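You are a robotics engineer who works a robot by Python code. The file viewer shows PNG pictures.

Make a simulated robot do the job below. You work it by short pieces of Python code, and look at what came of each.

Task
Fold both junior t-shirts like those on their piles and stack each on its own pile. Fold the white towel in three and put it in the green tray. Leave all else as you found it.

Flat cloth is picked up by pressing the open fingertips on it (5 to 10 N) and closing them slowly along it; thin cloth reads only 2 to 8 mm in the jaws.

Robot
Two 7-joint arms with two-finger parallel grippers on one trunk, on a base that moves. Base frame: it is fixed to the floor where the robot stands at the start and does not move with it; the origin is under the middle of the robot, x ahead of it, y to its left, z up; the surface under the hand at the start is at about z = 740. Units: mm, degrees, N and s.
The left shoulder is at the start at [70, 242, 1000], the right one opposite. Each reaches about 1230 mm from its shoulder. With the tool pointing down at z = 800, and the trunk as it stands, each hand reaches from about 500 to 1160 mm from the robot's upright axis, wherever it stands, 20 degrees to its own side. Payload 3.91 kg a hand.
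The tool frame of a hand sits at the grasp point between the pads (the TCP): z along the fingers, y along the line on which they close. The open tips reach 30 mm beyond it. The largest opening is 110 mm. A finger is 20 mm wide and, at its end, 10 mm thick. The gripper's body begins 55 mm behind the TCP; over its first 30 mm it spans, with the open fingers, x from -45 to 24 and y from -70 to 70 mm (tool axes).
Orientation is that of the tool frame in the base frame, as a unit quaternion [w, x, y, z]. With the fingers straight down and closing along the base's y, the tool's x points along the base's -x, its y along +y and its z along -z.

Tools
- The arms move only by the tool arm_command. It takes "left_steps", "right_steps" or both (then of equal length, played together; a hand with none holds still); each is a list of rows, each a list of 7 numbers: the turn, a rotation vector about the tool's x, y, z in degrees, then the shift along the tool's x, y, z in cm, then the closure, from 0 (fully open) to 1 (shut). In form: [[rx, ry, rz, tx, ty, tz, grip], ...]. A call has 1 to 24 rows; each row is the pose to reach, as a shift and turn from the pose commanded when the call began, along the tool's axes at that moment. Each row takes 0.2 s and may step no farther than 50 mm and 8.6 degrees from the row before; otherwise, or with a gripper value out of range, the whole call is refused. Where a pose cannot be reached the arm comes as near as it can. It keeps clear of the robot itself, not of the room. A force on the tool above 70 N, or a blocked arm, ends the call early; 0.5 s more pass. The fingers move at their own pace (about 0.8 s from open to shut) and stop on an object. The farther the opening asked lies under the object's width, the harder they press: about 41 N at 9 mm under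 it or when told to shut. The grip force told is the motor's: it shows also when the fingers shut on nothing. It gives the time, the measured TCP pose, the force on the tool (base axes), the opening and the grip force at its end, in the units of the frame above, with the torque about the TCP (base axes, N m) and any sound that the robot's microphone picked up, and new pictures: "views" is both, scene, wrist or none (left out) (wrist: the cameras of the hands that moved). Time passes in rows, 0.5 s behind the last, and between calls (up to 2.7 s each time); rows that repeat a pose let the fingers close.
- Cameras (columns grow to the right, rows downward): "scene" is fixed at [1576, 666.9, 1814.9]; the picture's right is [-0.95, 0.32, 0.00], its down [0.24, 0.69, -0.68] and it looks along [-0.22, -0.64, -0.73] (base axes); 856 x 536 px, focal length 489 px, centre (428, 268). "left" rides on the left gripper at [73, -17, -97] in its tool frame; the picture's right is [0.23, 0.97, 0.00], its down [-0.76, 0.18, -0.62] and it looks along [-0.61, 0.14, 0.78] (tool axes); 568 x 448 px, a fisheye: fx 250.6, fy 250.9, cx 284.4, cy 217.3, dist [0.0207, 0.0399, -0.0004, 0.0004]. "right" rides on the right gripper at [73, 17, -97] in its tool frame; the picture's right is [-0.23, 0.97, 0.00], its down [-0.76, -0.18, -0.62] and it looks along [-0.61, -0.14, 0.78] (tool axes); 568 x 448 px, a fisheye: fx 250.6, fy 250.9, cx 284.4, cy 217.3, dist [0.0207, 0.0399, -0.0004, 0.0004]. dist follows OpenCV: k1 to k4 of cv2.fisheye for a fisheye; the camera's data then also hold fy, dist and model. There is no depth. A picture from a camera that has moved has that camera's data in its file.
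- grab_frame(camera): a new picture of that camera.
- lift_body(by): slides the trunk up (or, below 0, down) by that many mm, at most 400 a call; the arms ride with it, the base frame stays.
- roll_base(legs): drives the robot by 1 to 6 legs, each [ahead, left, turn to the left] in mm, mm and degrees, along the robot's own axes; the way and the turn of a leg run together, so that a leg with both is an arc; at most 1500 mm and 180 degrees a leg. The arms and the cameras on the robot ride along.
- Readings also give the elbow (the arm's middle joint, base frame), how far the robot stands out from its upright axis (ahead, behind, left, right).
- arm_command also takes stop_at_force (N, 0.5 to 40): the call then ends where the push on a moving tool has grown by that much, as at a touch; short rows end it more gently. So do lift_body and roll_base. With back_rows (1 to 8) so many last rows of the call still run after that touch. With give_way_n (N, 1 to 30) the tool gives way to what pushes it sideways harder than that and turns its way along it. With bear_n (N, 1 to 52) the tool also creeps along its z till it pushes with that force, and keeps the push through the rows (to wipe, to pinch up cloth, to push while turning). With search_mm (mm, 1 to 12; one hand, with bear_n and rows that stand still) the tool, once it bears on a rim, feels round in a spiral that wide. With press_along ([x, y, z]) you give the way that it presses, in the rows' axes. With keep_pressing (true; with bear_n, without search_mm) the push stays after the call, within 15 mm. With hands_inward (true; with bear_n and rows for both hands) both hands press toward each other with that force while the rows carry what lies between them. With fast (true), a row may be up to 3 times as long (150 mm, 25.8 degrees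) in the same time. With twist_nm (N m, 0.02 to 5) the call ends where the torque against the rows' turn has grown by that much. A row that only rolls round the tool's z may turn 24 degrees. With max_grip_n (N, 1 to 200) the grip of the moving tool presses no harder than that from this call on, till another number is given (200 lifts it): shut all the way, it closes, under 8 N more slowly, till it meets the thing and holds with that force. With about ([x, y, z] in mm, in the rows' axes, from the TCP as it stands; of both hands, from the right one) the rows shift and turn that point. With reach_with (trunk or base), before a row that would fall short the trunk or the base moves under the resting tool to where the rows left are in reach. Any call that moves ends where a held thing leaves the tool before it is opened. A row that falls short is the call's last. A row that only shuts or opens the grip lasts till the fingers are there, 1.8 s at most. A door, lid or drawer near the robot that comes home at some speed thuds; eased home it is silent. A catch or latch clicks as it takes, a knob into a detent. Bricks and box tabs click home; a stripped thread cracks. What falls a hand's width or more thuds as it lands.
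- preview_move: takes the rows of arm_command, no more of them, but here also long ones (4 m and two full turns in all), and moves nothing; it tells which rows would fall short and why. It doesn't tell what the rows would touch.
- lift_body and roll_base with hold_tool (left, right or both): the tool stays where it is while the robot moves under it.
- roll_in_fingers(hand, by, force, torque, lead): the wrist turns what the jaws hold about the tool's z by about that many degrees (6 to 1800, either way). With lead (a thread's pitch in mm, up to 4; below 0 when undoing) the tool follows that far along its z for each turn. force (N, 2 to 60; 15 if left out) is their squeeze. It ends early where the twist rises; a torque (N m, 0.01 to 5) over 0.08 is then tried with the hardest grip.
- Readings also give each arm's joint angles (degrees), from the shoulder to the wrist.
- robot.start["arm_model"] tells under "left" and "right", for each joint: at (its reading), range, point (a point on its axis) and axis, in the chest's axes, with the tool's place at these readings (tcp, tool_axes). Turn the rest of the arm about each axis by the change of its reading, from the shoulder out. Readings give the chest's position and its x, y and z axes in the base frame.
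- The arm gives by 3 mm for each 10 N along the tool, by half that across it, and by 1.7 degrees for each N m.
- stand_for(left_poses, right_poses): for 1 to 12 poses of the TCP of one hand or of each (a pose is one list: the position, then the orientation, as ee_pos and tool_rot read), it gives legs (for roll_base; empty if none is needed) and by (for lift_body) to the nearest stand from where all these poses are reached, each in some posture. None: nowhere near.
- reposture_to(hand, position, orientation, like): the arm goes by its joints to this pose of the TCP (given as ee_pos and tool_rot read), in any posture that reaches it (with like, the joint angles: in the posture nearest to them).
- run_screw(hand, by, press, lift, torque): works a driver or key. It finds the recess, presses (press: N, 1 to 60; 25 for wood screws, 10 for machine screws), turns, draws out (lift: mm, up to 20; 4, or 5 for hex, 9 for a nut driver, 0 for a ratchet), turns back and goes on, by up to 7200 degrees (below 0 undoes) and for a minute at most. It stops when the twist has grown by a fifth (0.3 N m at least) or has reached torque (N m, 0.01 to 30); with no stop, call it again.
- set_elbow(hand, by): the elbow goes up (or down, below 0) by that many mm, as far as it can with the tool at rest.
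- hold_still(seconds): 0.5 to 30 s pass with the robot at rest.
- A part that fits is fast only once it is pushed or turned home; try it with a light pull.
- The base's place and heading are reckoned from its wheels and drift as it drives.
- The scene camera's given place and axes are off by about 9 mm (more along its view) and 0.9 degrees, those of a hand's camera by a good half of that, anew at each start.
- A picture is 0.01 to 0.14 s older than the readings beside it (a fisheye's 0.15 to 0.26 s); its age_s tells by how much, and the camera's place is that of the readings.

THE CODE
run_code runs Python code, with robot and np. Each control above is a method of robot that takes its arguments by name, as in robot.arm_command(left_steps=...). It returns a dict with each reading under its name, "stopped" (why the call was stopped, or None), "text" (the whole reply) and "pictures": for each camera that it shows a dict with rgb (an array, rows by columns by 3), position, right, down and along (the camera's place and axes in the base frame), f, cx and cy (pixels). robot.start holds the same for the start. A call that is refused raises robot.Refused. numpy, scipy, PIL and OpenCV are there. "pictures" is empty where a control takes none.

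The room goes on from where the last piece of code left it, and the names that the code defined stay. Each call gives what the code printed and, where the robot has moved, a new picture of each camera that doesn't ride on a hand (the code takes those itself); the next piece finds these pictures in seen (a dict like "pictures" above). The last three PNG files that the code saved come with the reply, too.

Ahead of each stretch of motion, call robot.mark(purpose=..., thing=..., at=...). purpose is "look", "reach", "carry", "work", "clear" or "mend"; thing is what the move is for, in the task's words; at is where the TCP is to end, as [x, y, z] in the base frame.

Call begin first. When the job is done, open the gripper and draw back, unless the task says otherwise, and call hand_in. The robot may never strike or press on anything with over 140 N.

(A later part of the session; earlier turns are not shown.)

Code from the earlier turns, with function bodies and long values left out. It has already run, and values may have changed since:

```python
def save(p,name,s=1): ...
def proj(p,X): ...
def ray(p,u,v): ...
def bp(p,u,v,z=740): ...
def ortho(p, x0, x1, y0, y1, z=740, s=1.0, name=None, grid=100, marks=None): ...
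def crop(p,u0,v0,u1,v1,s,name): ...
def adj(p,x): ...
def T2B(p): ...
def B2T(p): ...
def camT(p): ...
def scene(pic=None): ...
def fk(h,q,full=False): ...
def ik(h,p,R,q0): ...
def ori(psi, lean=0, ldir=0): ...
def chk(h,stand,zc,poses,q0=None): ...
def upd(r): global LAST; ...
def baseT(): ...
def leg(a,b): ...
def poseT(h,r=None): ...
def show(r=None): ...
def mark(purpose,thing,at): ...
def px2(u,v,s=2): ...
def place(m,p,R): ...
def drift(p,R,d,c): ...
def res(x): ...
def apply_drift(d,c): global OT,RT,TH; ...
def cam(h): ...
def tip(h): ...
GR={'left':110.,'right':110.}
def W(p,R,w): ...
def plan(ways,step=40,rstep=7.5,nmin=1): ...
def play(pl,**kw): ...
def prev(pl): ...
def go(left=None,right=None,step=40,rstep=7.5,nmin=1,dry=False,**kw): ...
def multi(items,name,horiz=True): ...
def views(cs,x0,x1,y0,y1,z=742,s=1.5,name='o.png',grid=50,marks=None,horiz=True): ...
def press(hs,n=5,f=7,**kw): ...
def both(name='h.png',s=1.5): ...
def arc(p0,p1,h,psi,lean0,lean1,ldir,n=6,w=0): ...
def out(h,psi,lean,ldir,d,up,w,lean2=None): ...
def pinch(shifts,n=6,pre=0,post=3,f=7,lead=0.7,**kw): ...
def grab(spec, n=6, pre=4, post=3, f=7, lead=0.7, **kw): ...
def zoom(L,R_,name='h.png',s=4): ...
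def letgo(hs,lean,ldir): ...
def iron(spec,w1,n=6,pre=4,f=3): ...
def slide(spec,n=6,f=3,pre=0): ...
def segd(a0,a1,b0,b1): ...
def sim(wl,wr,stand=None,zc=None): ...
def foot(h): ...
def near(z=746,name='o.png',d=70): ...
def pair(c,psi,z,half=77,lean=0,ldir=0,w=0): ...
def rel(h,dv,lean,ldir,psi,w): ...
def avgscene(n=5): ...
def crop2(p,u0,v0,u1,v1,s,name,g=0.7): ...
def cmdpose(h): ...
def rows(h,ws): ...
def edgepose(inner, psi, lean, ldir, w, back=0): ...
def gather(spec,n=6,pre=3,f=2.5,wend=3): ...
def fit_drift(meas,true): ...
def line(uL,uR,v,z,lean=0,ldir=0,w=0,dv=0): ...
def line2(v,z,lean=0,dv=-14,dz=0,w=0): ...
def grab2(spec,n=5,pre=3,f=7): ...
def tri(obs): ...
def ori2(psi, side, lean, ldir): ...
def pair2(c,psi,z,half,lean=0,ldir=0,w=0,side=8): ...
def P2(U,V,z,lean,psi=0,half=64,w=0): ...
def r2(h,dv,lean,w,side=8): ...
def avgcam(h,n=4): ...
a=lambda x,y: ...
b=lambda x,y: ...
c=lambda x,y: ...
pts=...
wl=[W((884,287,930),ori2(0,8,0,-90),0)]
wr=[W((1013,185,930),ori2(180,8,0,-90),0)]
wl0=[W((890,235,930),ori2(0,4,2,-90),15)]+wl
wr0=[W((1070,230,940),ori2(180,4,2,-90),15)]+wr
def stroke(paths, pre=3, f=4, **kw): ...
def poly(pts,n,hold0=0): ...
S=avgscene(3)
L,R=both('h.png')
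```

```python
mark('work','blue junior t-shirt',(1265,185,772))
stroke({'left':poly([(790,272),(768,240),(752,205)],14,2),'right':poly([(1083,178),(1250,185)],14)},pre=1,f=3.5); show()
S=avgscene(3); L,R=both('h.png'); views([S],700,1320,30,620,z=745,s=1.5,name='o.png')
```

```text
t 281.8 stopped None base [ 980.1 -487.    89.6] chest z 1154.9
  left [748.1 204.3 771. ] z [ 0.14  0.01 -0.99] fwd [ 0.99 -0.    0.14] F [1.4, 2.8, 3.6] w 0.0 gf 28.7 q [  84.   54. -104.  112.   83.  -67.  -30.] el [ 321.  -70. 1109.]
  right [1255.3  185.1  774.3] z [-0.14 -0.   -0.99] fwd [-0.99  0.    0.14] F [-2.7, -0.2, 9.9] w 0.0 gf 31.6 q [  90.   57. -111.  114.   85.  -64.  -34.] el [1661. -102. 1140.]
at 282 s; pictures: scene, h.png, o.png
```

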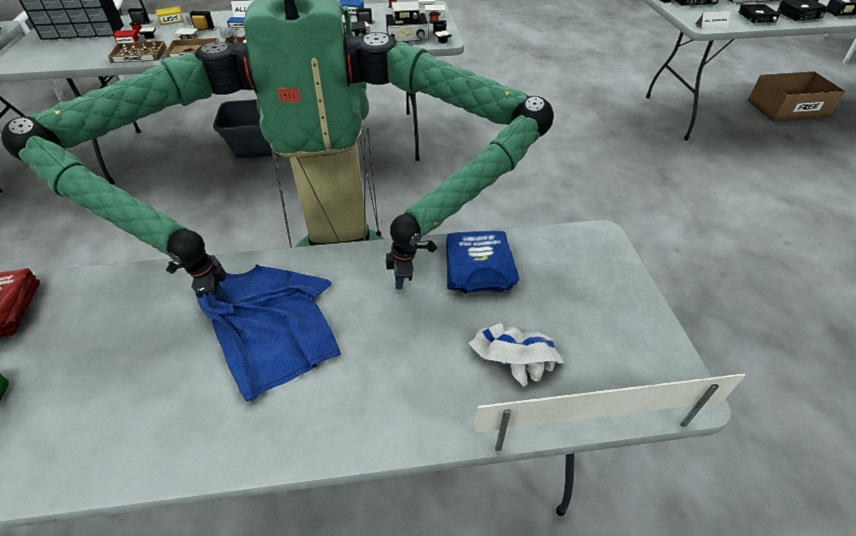

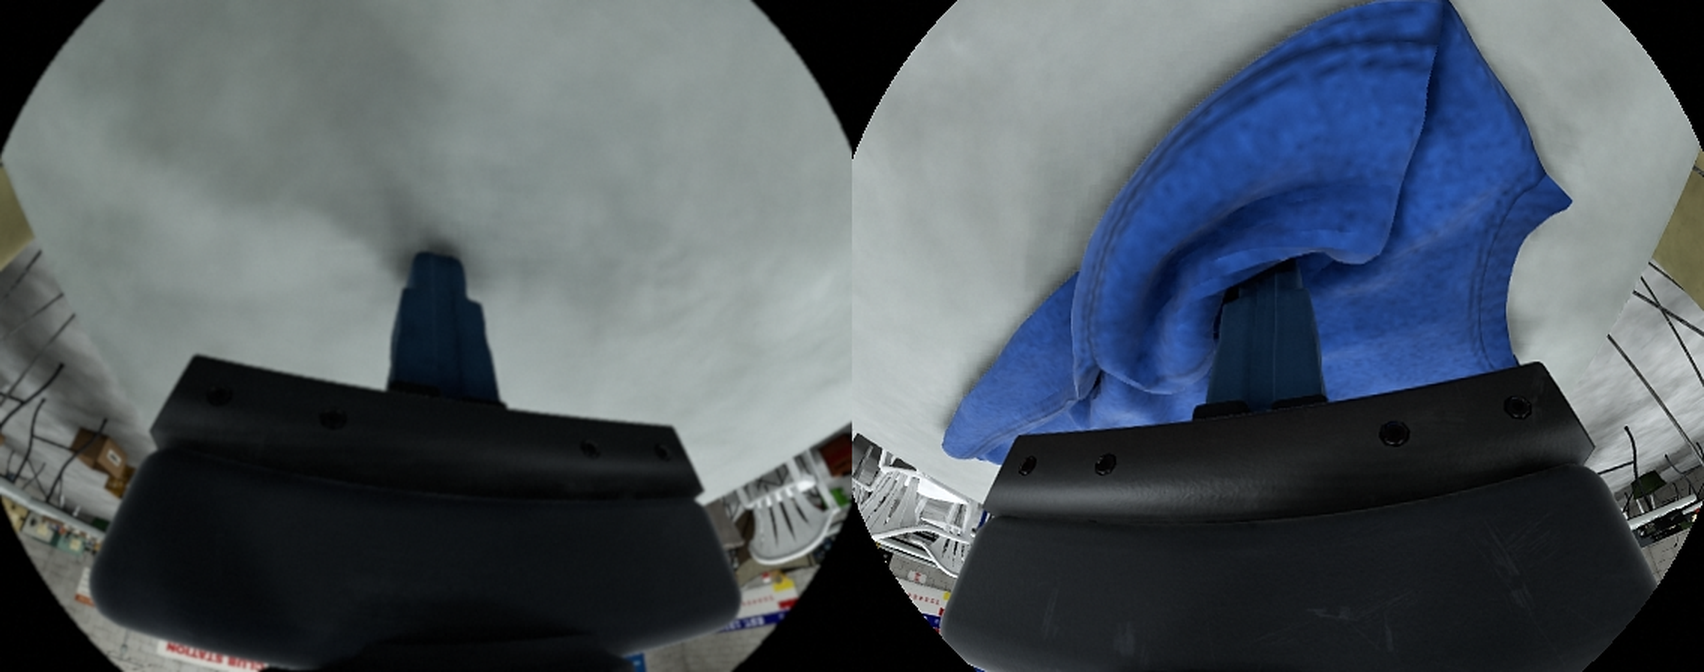

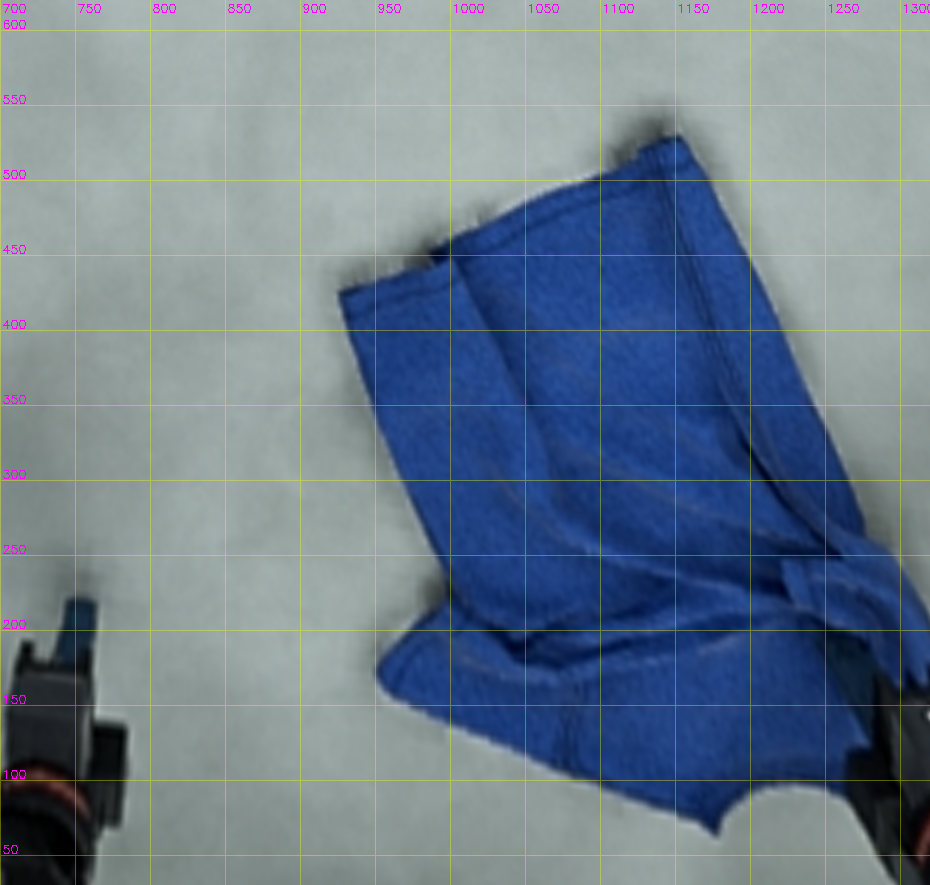

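```python
mark('mend','blue junior t-shirt',(965,172,800))
wl=[W(tip('left')+[0,0,30],ori2(0,8,0,-90),8),W((860,190,810),ori(40),30),W((965,172,790),ori(80),38)]
go(left=wl,step=35); show()
S=avgscene(3); L=avgcam('left',2); R=avgcam('right',2)
views([S,L],880,1400,30,560,z=745,s=1.6,name='o.png'); both('h.png')
```

```text
t 285.9 stopped None base [ 980.2 -487.    89.6] chest z 1152.8
  left [965.8 173.3 818.9] z [-0.01 -0.01 -1.  ] fwd [ 0.17  0.98 -0.01] F [0.0, 0.4, -0.5] w 38.1 gf 0.0 q [  86.   32. -100.  112.   82.  -80.   72.] el [ 485.   62. 1111.]
  right [1256.1  185.3  774.3] z [-0.14 -0.   -0.99] fwd [-0.99  0.    0.14] F [-2.2, 0.1, 9.7] w 0.0 gf 32.0 q [  90.   58. -111.  114.   85.  -64.  -33.] el [1661. -102. 1139.]
at 286 s; pictures: scene, o.png, h.png
```

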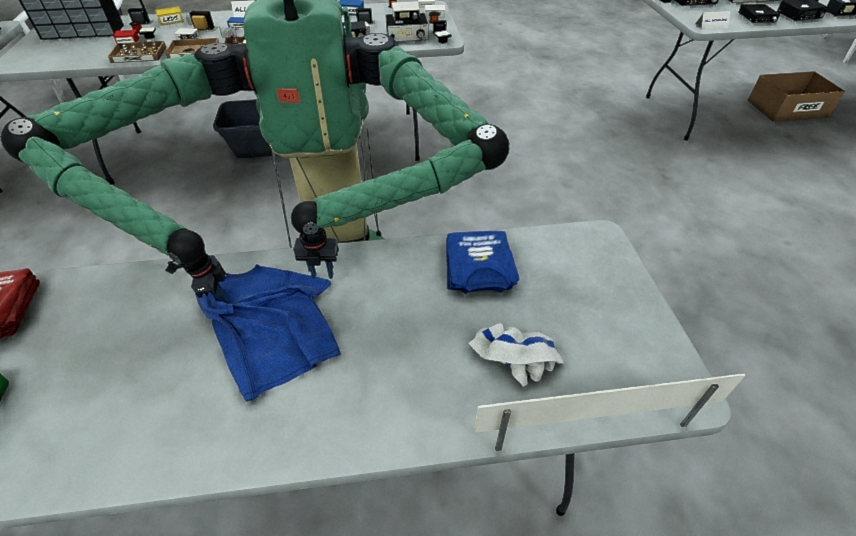

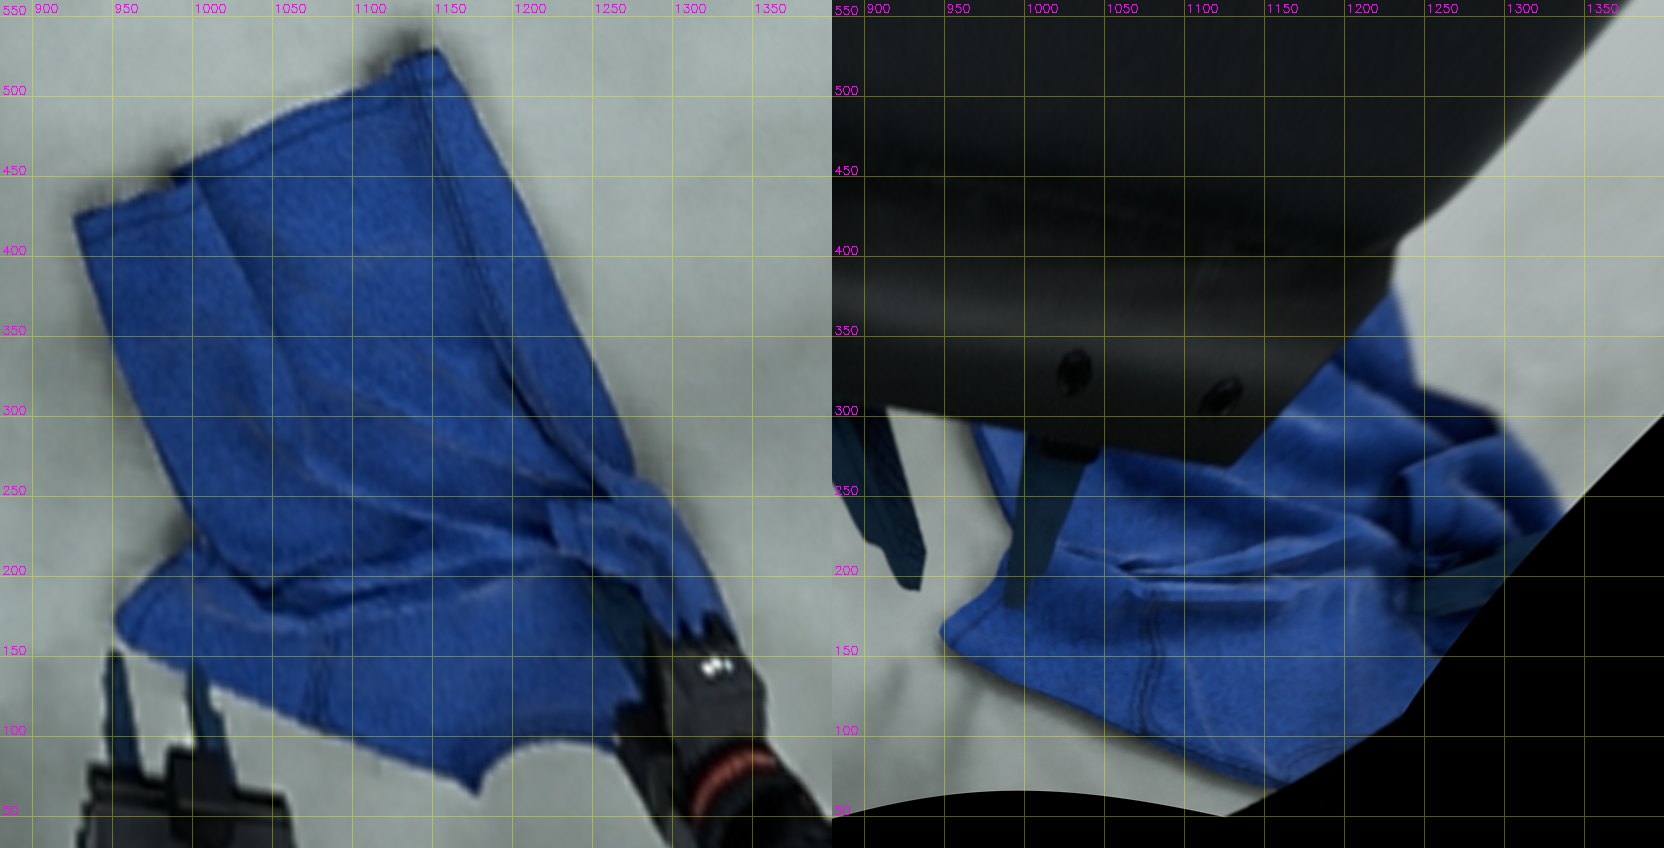

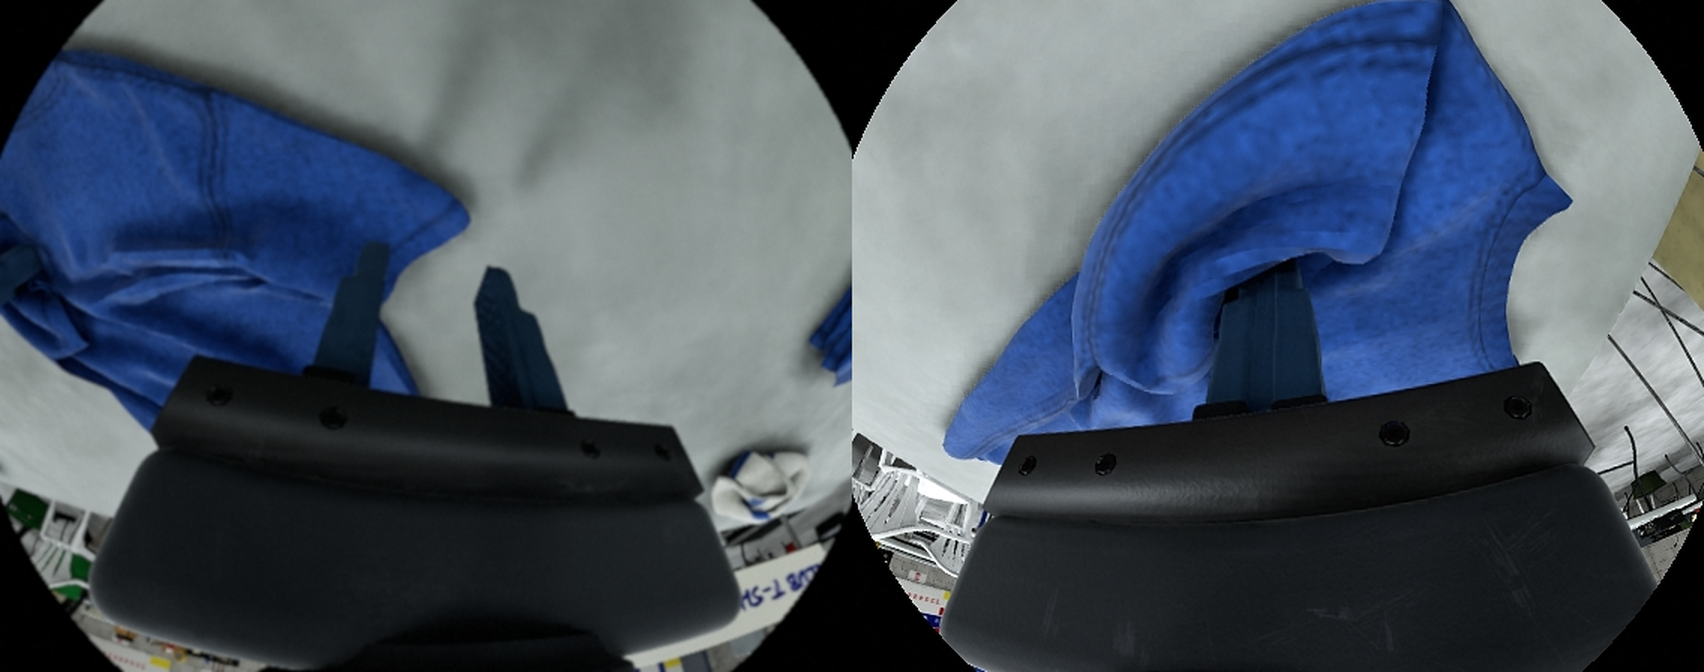

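```python
go(left=[W((963,166,748),ori(85),36)],step=25)
grab2({'left':(16,-2)},n=4,pre=3); show()
mark('work','blue junior t-shirt',(870,175,790))
Rr=ori2(180,5,0,-90)
go(left=[W((972,165,757),ori(85),0),W((880,172,760),ori(88),0)],right=[W((1252,185,746.5),Rr,0),W((1285,195,746.5),Rr,0)],step=15); show()
S=avgscene(3); L,R=both('h.png'); views([S],750,1450,0,580,z=745,s=1.5,name='o.png')
```

```text
t 288.9 stopped None base [ 980.1 -487.    89.6] chest z 1152.8
  left [978.1 165.  772.2] z [ 0.  0. -1.] fwd [0.09 1.   0.  ] F [-2.2, 0.5, 7.6] w 2.4 gf 40.8 q [  82.   30. -101.  112.   77.  -78.   78.] el [ 497.   64. 1077.]
  right [1256.1  185.3  774.3] z [-0.14 -0.   -0.99] fwd [-0.99  0.    0.14] F [-2.4, -0.1, 10.3] w 0.0 gf 32.0 q [  90.   57. -111.  114.   85.  -64.  -34.] el [1661. -102. 1139.]
t 291.7 stopped None base [ 980.1 -487.    89.6] chest z 1152.1
  left [879.9 170.6 789.4] z [-0. -0. -1.] fwd [ 0.04  1.   -0.  ] F [0.3, 0.3, -0.4] w 2.4 gf 41.7 q [  84.   41. -102.  116.   78.  -78.   75.] el [ 413.   16. 1097.]
  right [1287.9  194.8  778.5] z [-0.09 -0.   -1.  ] fwd [-1.    0.    0.09] F [0.1, 0.1, 0.1] w 0.0 gf 32.0 q [  91.   59. -111.  113.   85.  -67.  -36.] el [1668. -112. 1144.]
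at 292 s; pictures: scene, h.png, o.png
```

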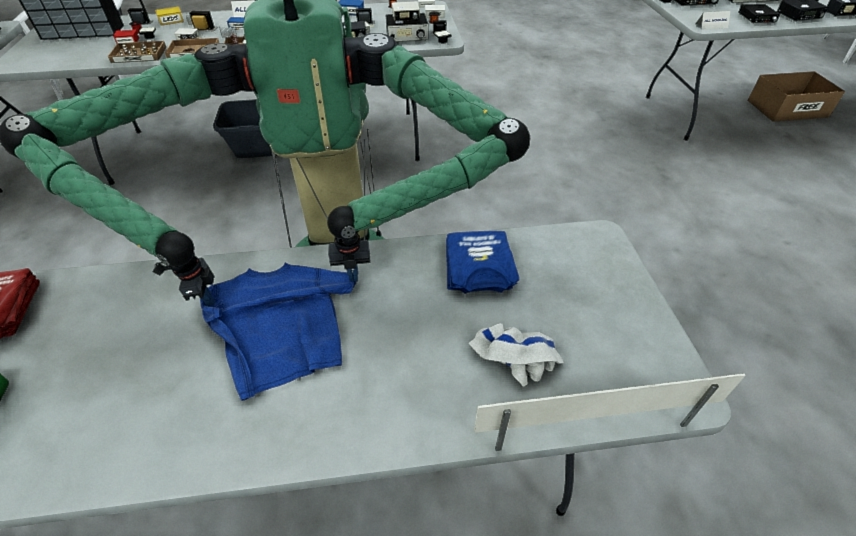

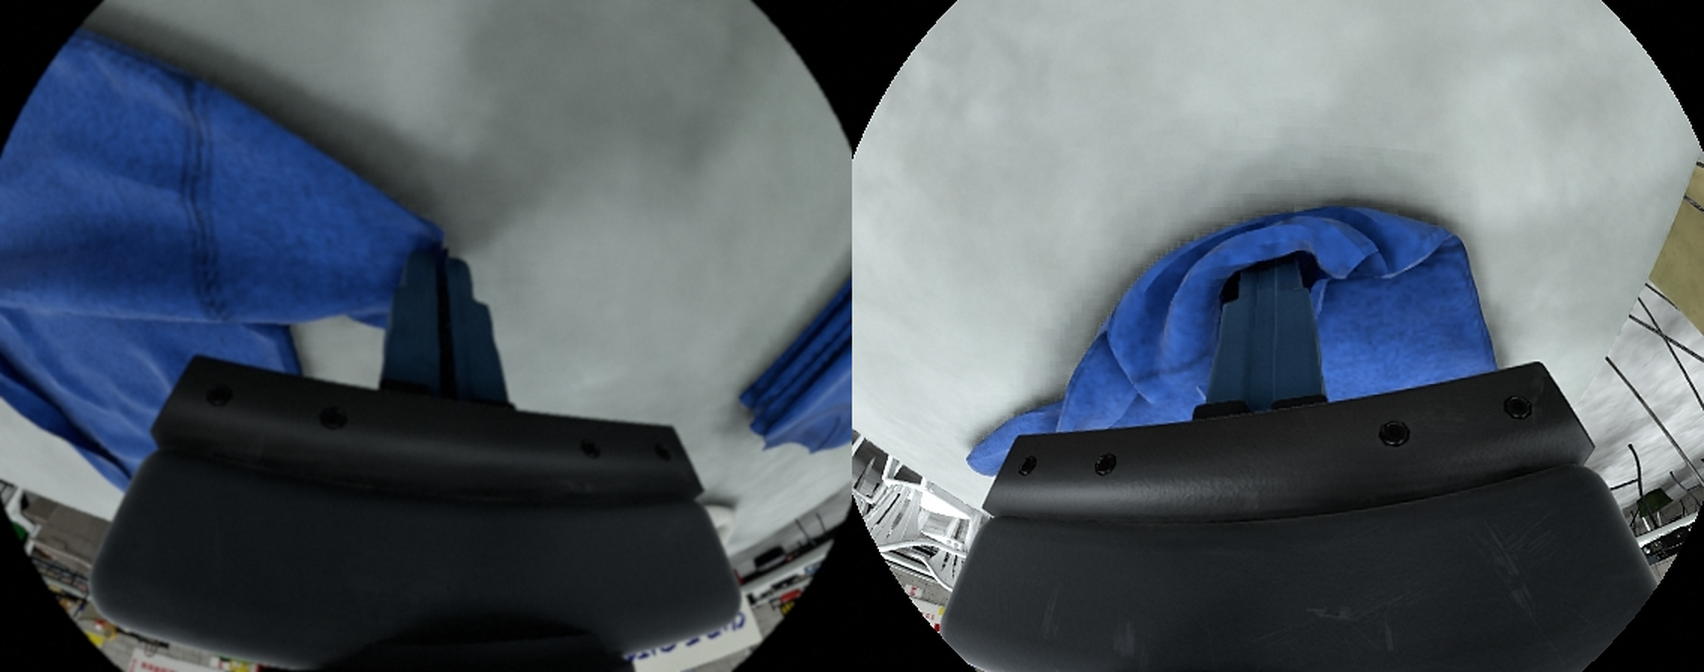

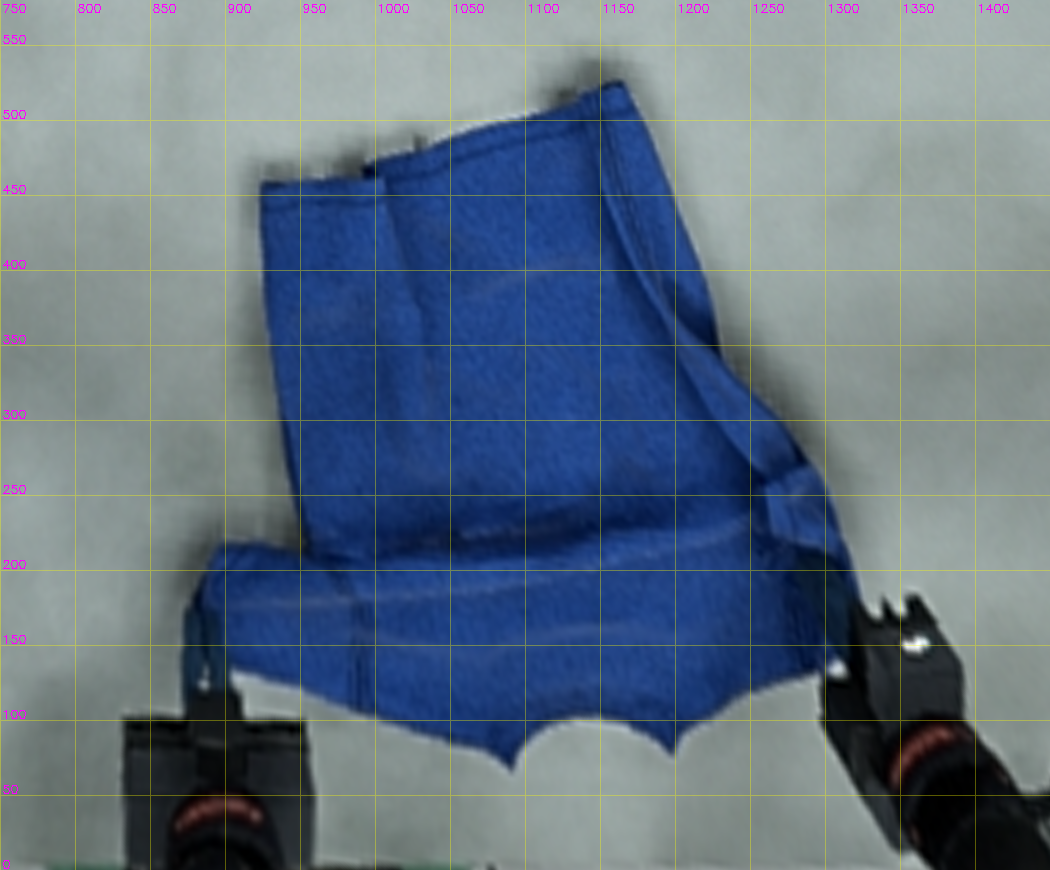

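```python
mark('work','blue junior t-shirt',(790,185,790))
go(left=[W((790,185,760),ori(90),0),W((790,185,760),ori(90),0)],right=[W((1322,200,745),Rr,0),W((1345,203,752),Rr,0)],step=15); show()
S=avgscene(3); L,R=both('h.png'); views([S],750,1450,0,580,z=745,s=1.5,name='o.png')
```

```text
t 294.0 stopped None base [ 980.1 -487.    89.6] chest z 1151.8
  left [790.4 184.8 789.8] z [-0. -0. -1.] fwd [-0.  1. -0.] F [0.2, 0.1, -0.4] w 2.4 gf 41.6 q [  84.   49. -102.  116.   79.  -77.   69.] el [ 353.  -37. 1106.]
  right [1347.5  202.7  782. ] z [-0.09  0.   -1.  ] fwd [-1.    0.    0.09] F [-0.2, -0.1, 0.2] w 0.0 gf 31.4 q [  91.   63. -111.  111.   86.  -67.  -43.] el [1690. -147. 1145.]
at 294 s; pictures: scene, h.png, o.png
```

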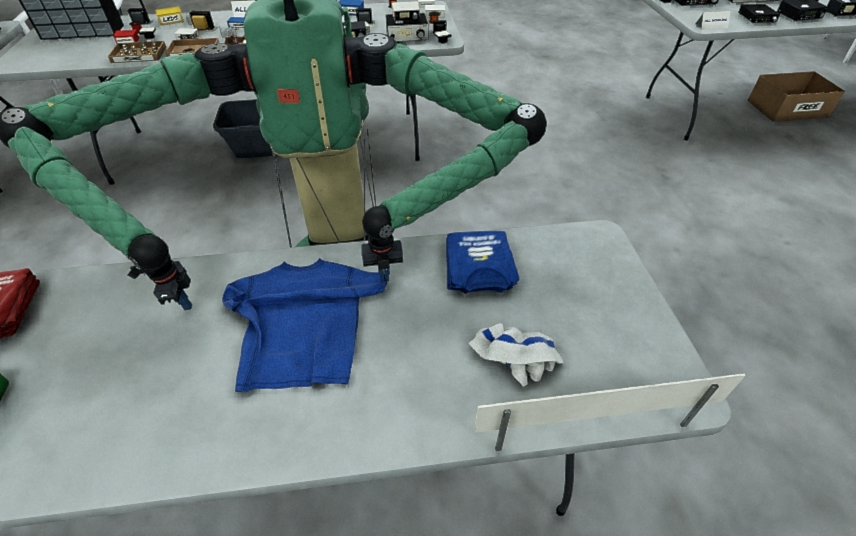

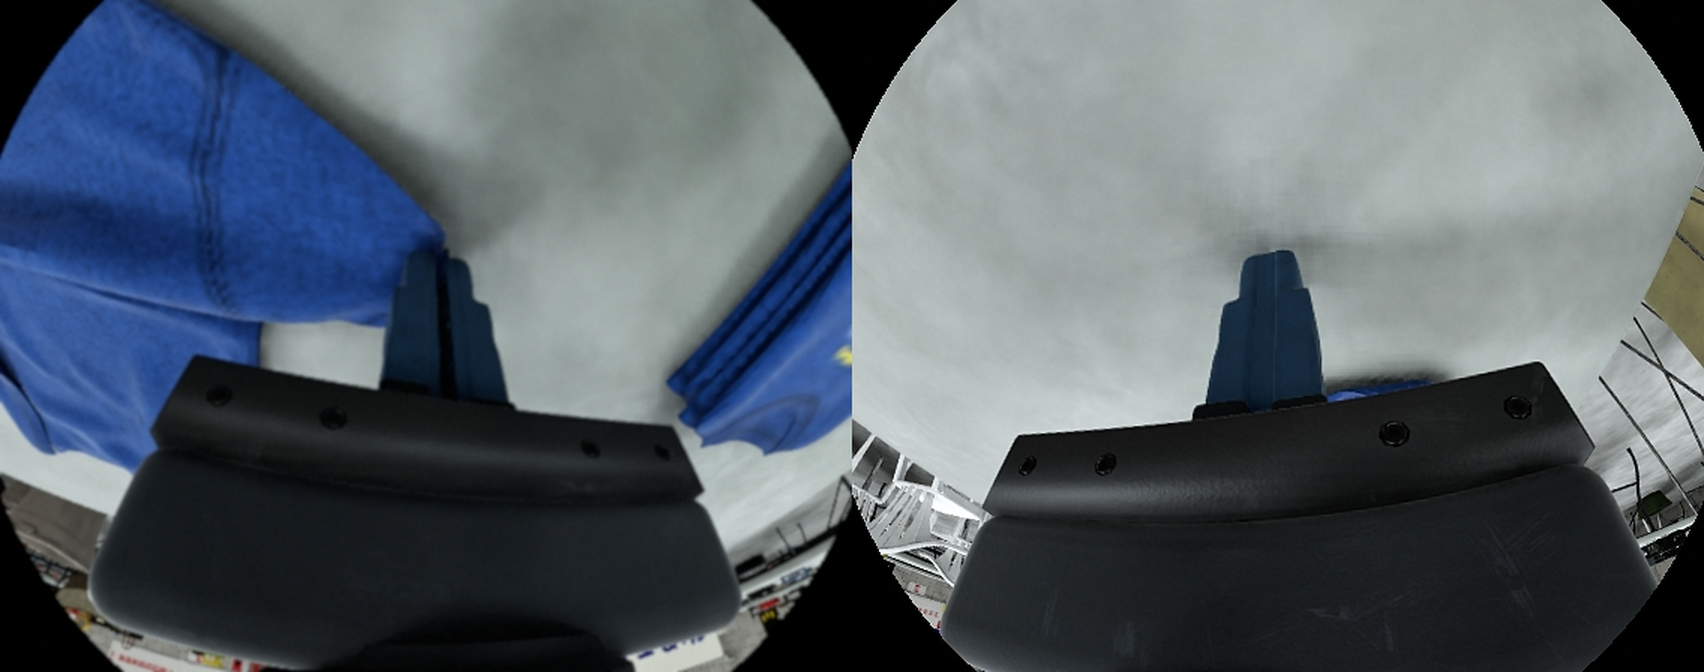

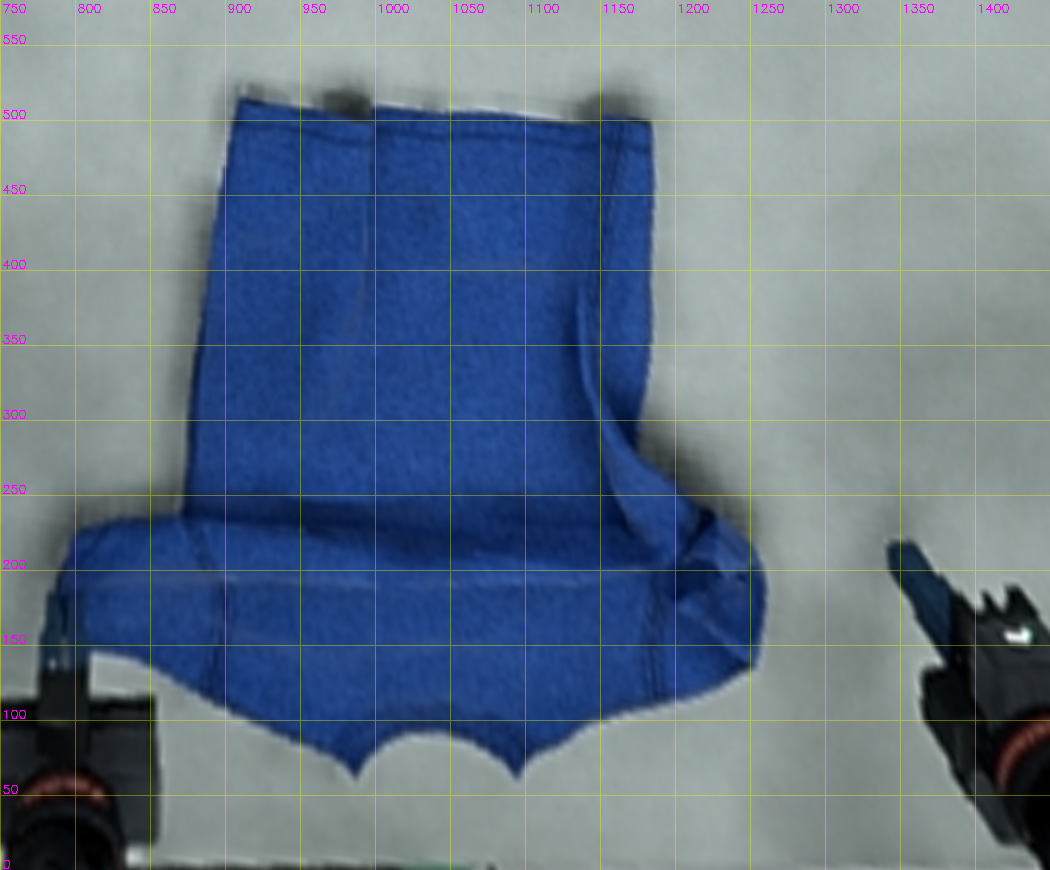

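```python
t=tip('left')
wl=[W(t+[-3,0,-8],ori(90,10,180),4),W(t+[-8,0,-6],ori(90,12,180),18),W(t+[-14,3,25],ori(90,10,180),24),W((850,340,830),ori(90,3,-90),32),W((922,498,795),ori(90),34)]
wr=[W((1343,210,775),ori(176),8),W((1335,225,795),ori(170),16),W((1315,255,815),ori(158),26),W((1250,370,830),ori(125),48),W((1172,485,795),ori(90),64)]
sim(wl,wr)
mark('reach','blue junior t-shirt',(922,498,825))
go(left=wl,right=wr,step=35); show()
S=avgscene(3); L,R=both('h.png'); 
multi([((L,860,1060,400,600),dict(z=746,s=4,grid=20,marks=foot('left'))),((R,1070,1270,400,600),dict(z=746,s=4,grid=20,marks=foot('right')))],'o.png')
```

```text
l [787. 185. 752.] e0 q[  81   53 -100  114   83  -68   62] elz1092 r [1343.  210.  775.] e0 q[  93   60 -112  110   85  -72  -36] elz1156 gap 595
 l [782. 185. 754.] e0 q[  80   54 -100  114   84  -66   60] elz1091 r [1335.  225.  795.] e0 q[  94   59 -111  109   87  -73  -31] elz1163 gap 602
 l [776. 188. 785.] e0 q[ 83  54 -99 115  85 -70  61] elz1107 r [1315.  255.  815.] e0 q[  95   56 -110  105   89  -74  -19] elz1170 gap 582
 l [850. 340. 830.] e0 q[ 88  37 -99  95  85 -79  59] elz1136 r [1250.  370.  830.] e0 q[  94   42 -107   89   93  -76   10] elz1172 gap 402
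 l [922. 498. 795.] e0 q[ 84  17 -97  59  90 -80  42] elz1100 r [1172.  485.  795.] e0 q[  89   27 -106   65   97  -75   37] elz1140 gap 250
t 297.9 stopped None base [ 980.1 -486.9   89.6] chest z 1151.8
  left [921.1 499.2 825.1] z [ 0.01  0.   -1.  ] fwd [-0.  1.  0.] F [-0.3, 0.3, -0.4] w 33.9 gf 0.2 q [ 86.  19. -97.  62.  90. -80.  44.] el [ 602.  107. 1108.]
  right [1171.6  485.8  822.7] z [ 0.  0. -1.] fwd [-0.  1.  0.] F [-0.1, -0.2, 0.4] w 64.0 gf 0.0 q [  91.   28. -106.   68.   96.  -75.   39.] el [1447.   74. 1149.]
at 298 s; pictures: scene, h.png, o.png
```

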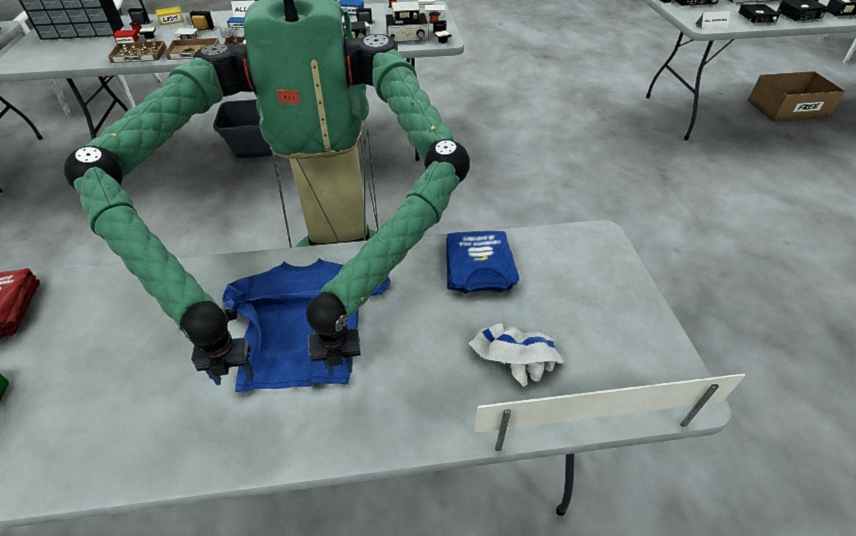

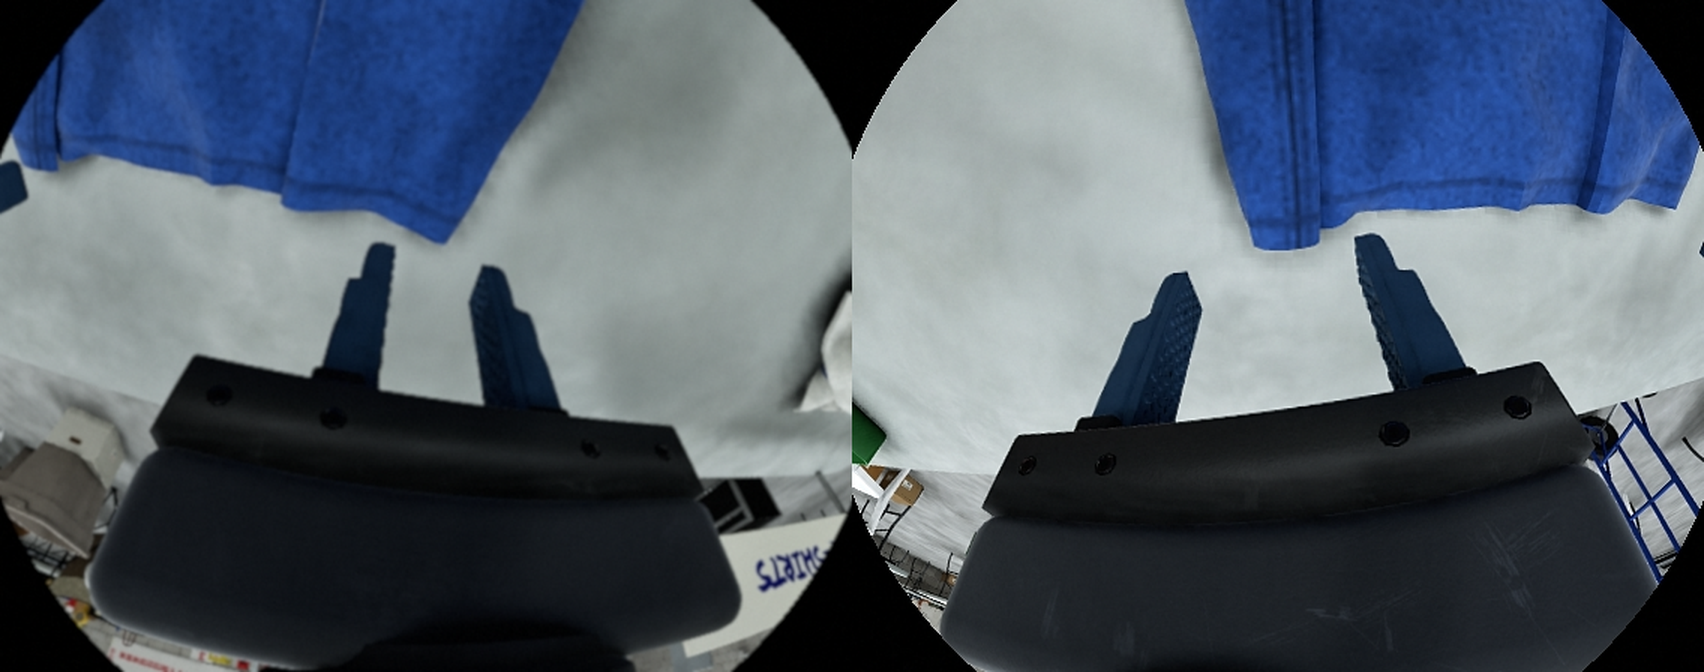

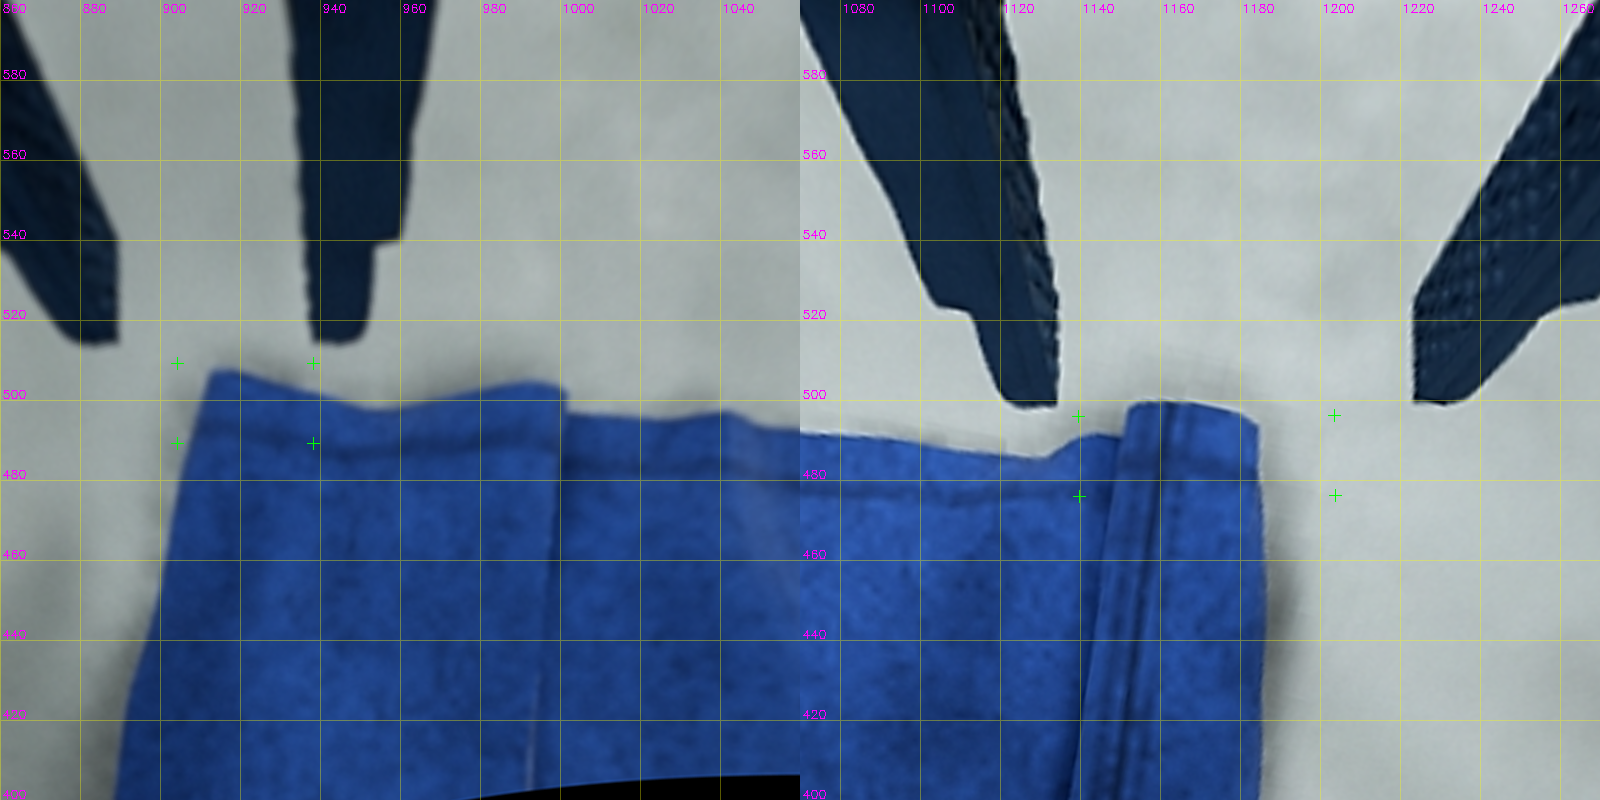

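```python
go(left=[W((922,491,748),ori(90),34)],right=[W((1171,474,745.5),ori(90),64)],step=25)
grab2({'left':(15,0)},n=4,pre=3); show()
mark('work','blue junior t-shirt',(885,495,785))
tr=tip('right'); print(tr)
go(left=[W((925,492,755),ori(90),0),W((888,494,755),ori(90),0),W((884,494,755),ori(90),0)],right=[W((1171,474,743.5),ori(90),64),W((1173,474,743.5),ori(90),64),W((1222,476,744.5),ori(90),64)],step=12); show()
S=avgscene(3); L,R=both('h.png'); 
multi([((S,800,1300,30,600),dict(z=746,s=1.4,grid=50)),((R,1100,1300,370,570),dict(z=746,s=3.99,grid=20,marks=foot('right')))],'o.png')
```

```text
t 301.4 stopped None base [ 980.1 -487.    89.6] chest z 1153.0
  left [937.3 490.8 772.2] z [-0.  0. -1.] fwd [0. 1. 0.] F [-2.0, 1.0, 7.8] w 4.5 gf 5.1 q [ 82.  17. -98.  61.  88. -78.  45.] el [ 618.  108. 1079.]
  right [1170.1  473.3  775.7] z [ 0.  0. -1.] fwd [0. 1. 0.] F [0.1, 0.2, 0.3] w 64.0 gf 0.0 q [  88.   28. -108.   69.   95.  -72.   40.] el [1446.   73. 1128.]
[1170.22807902  473.34787688  745.70012014]
t 304.2 stopped None base [ 980.1 -487.    89.6] chest z 1149.2
  left [883.9 493.4 784.3] z [ 0.  0. -1.] fwd [-0.  1.  0.] F [0.2, 0.4, -0.3] w 4.5 gf 5.1 q [ 83.  22. -97.  64.  88. -78.  43.] el [ 575.   98. 1085.]
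  right [1222.8  476.   775.3] z [-0.01  0.   -1.  ] fwd [-0.  1.  0.] F [-0.4, 0.1, 0.2] w 64.0 gf 0.1 q [  89.   31. -108.   69.   96.  -71.   36.] el [1477.   59. 1128.]
at 304 s; pictures: scene, h.png, o.png
```

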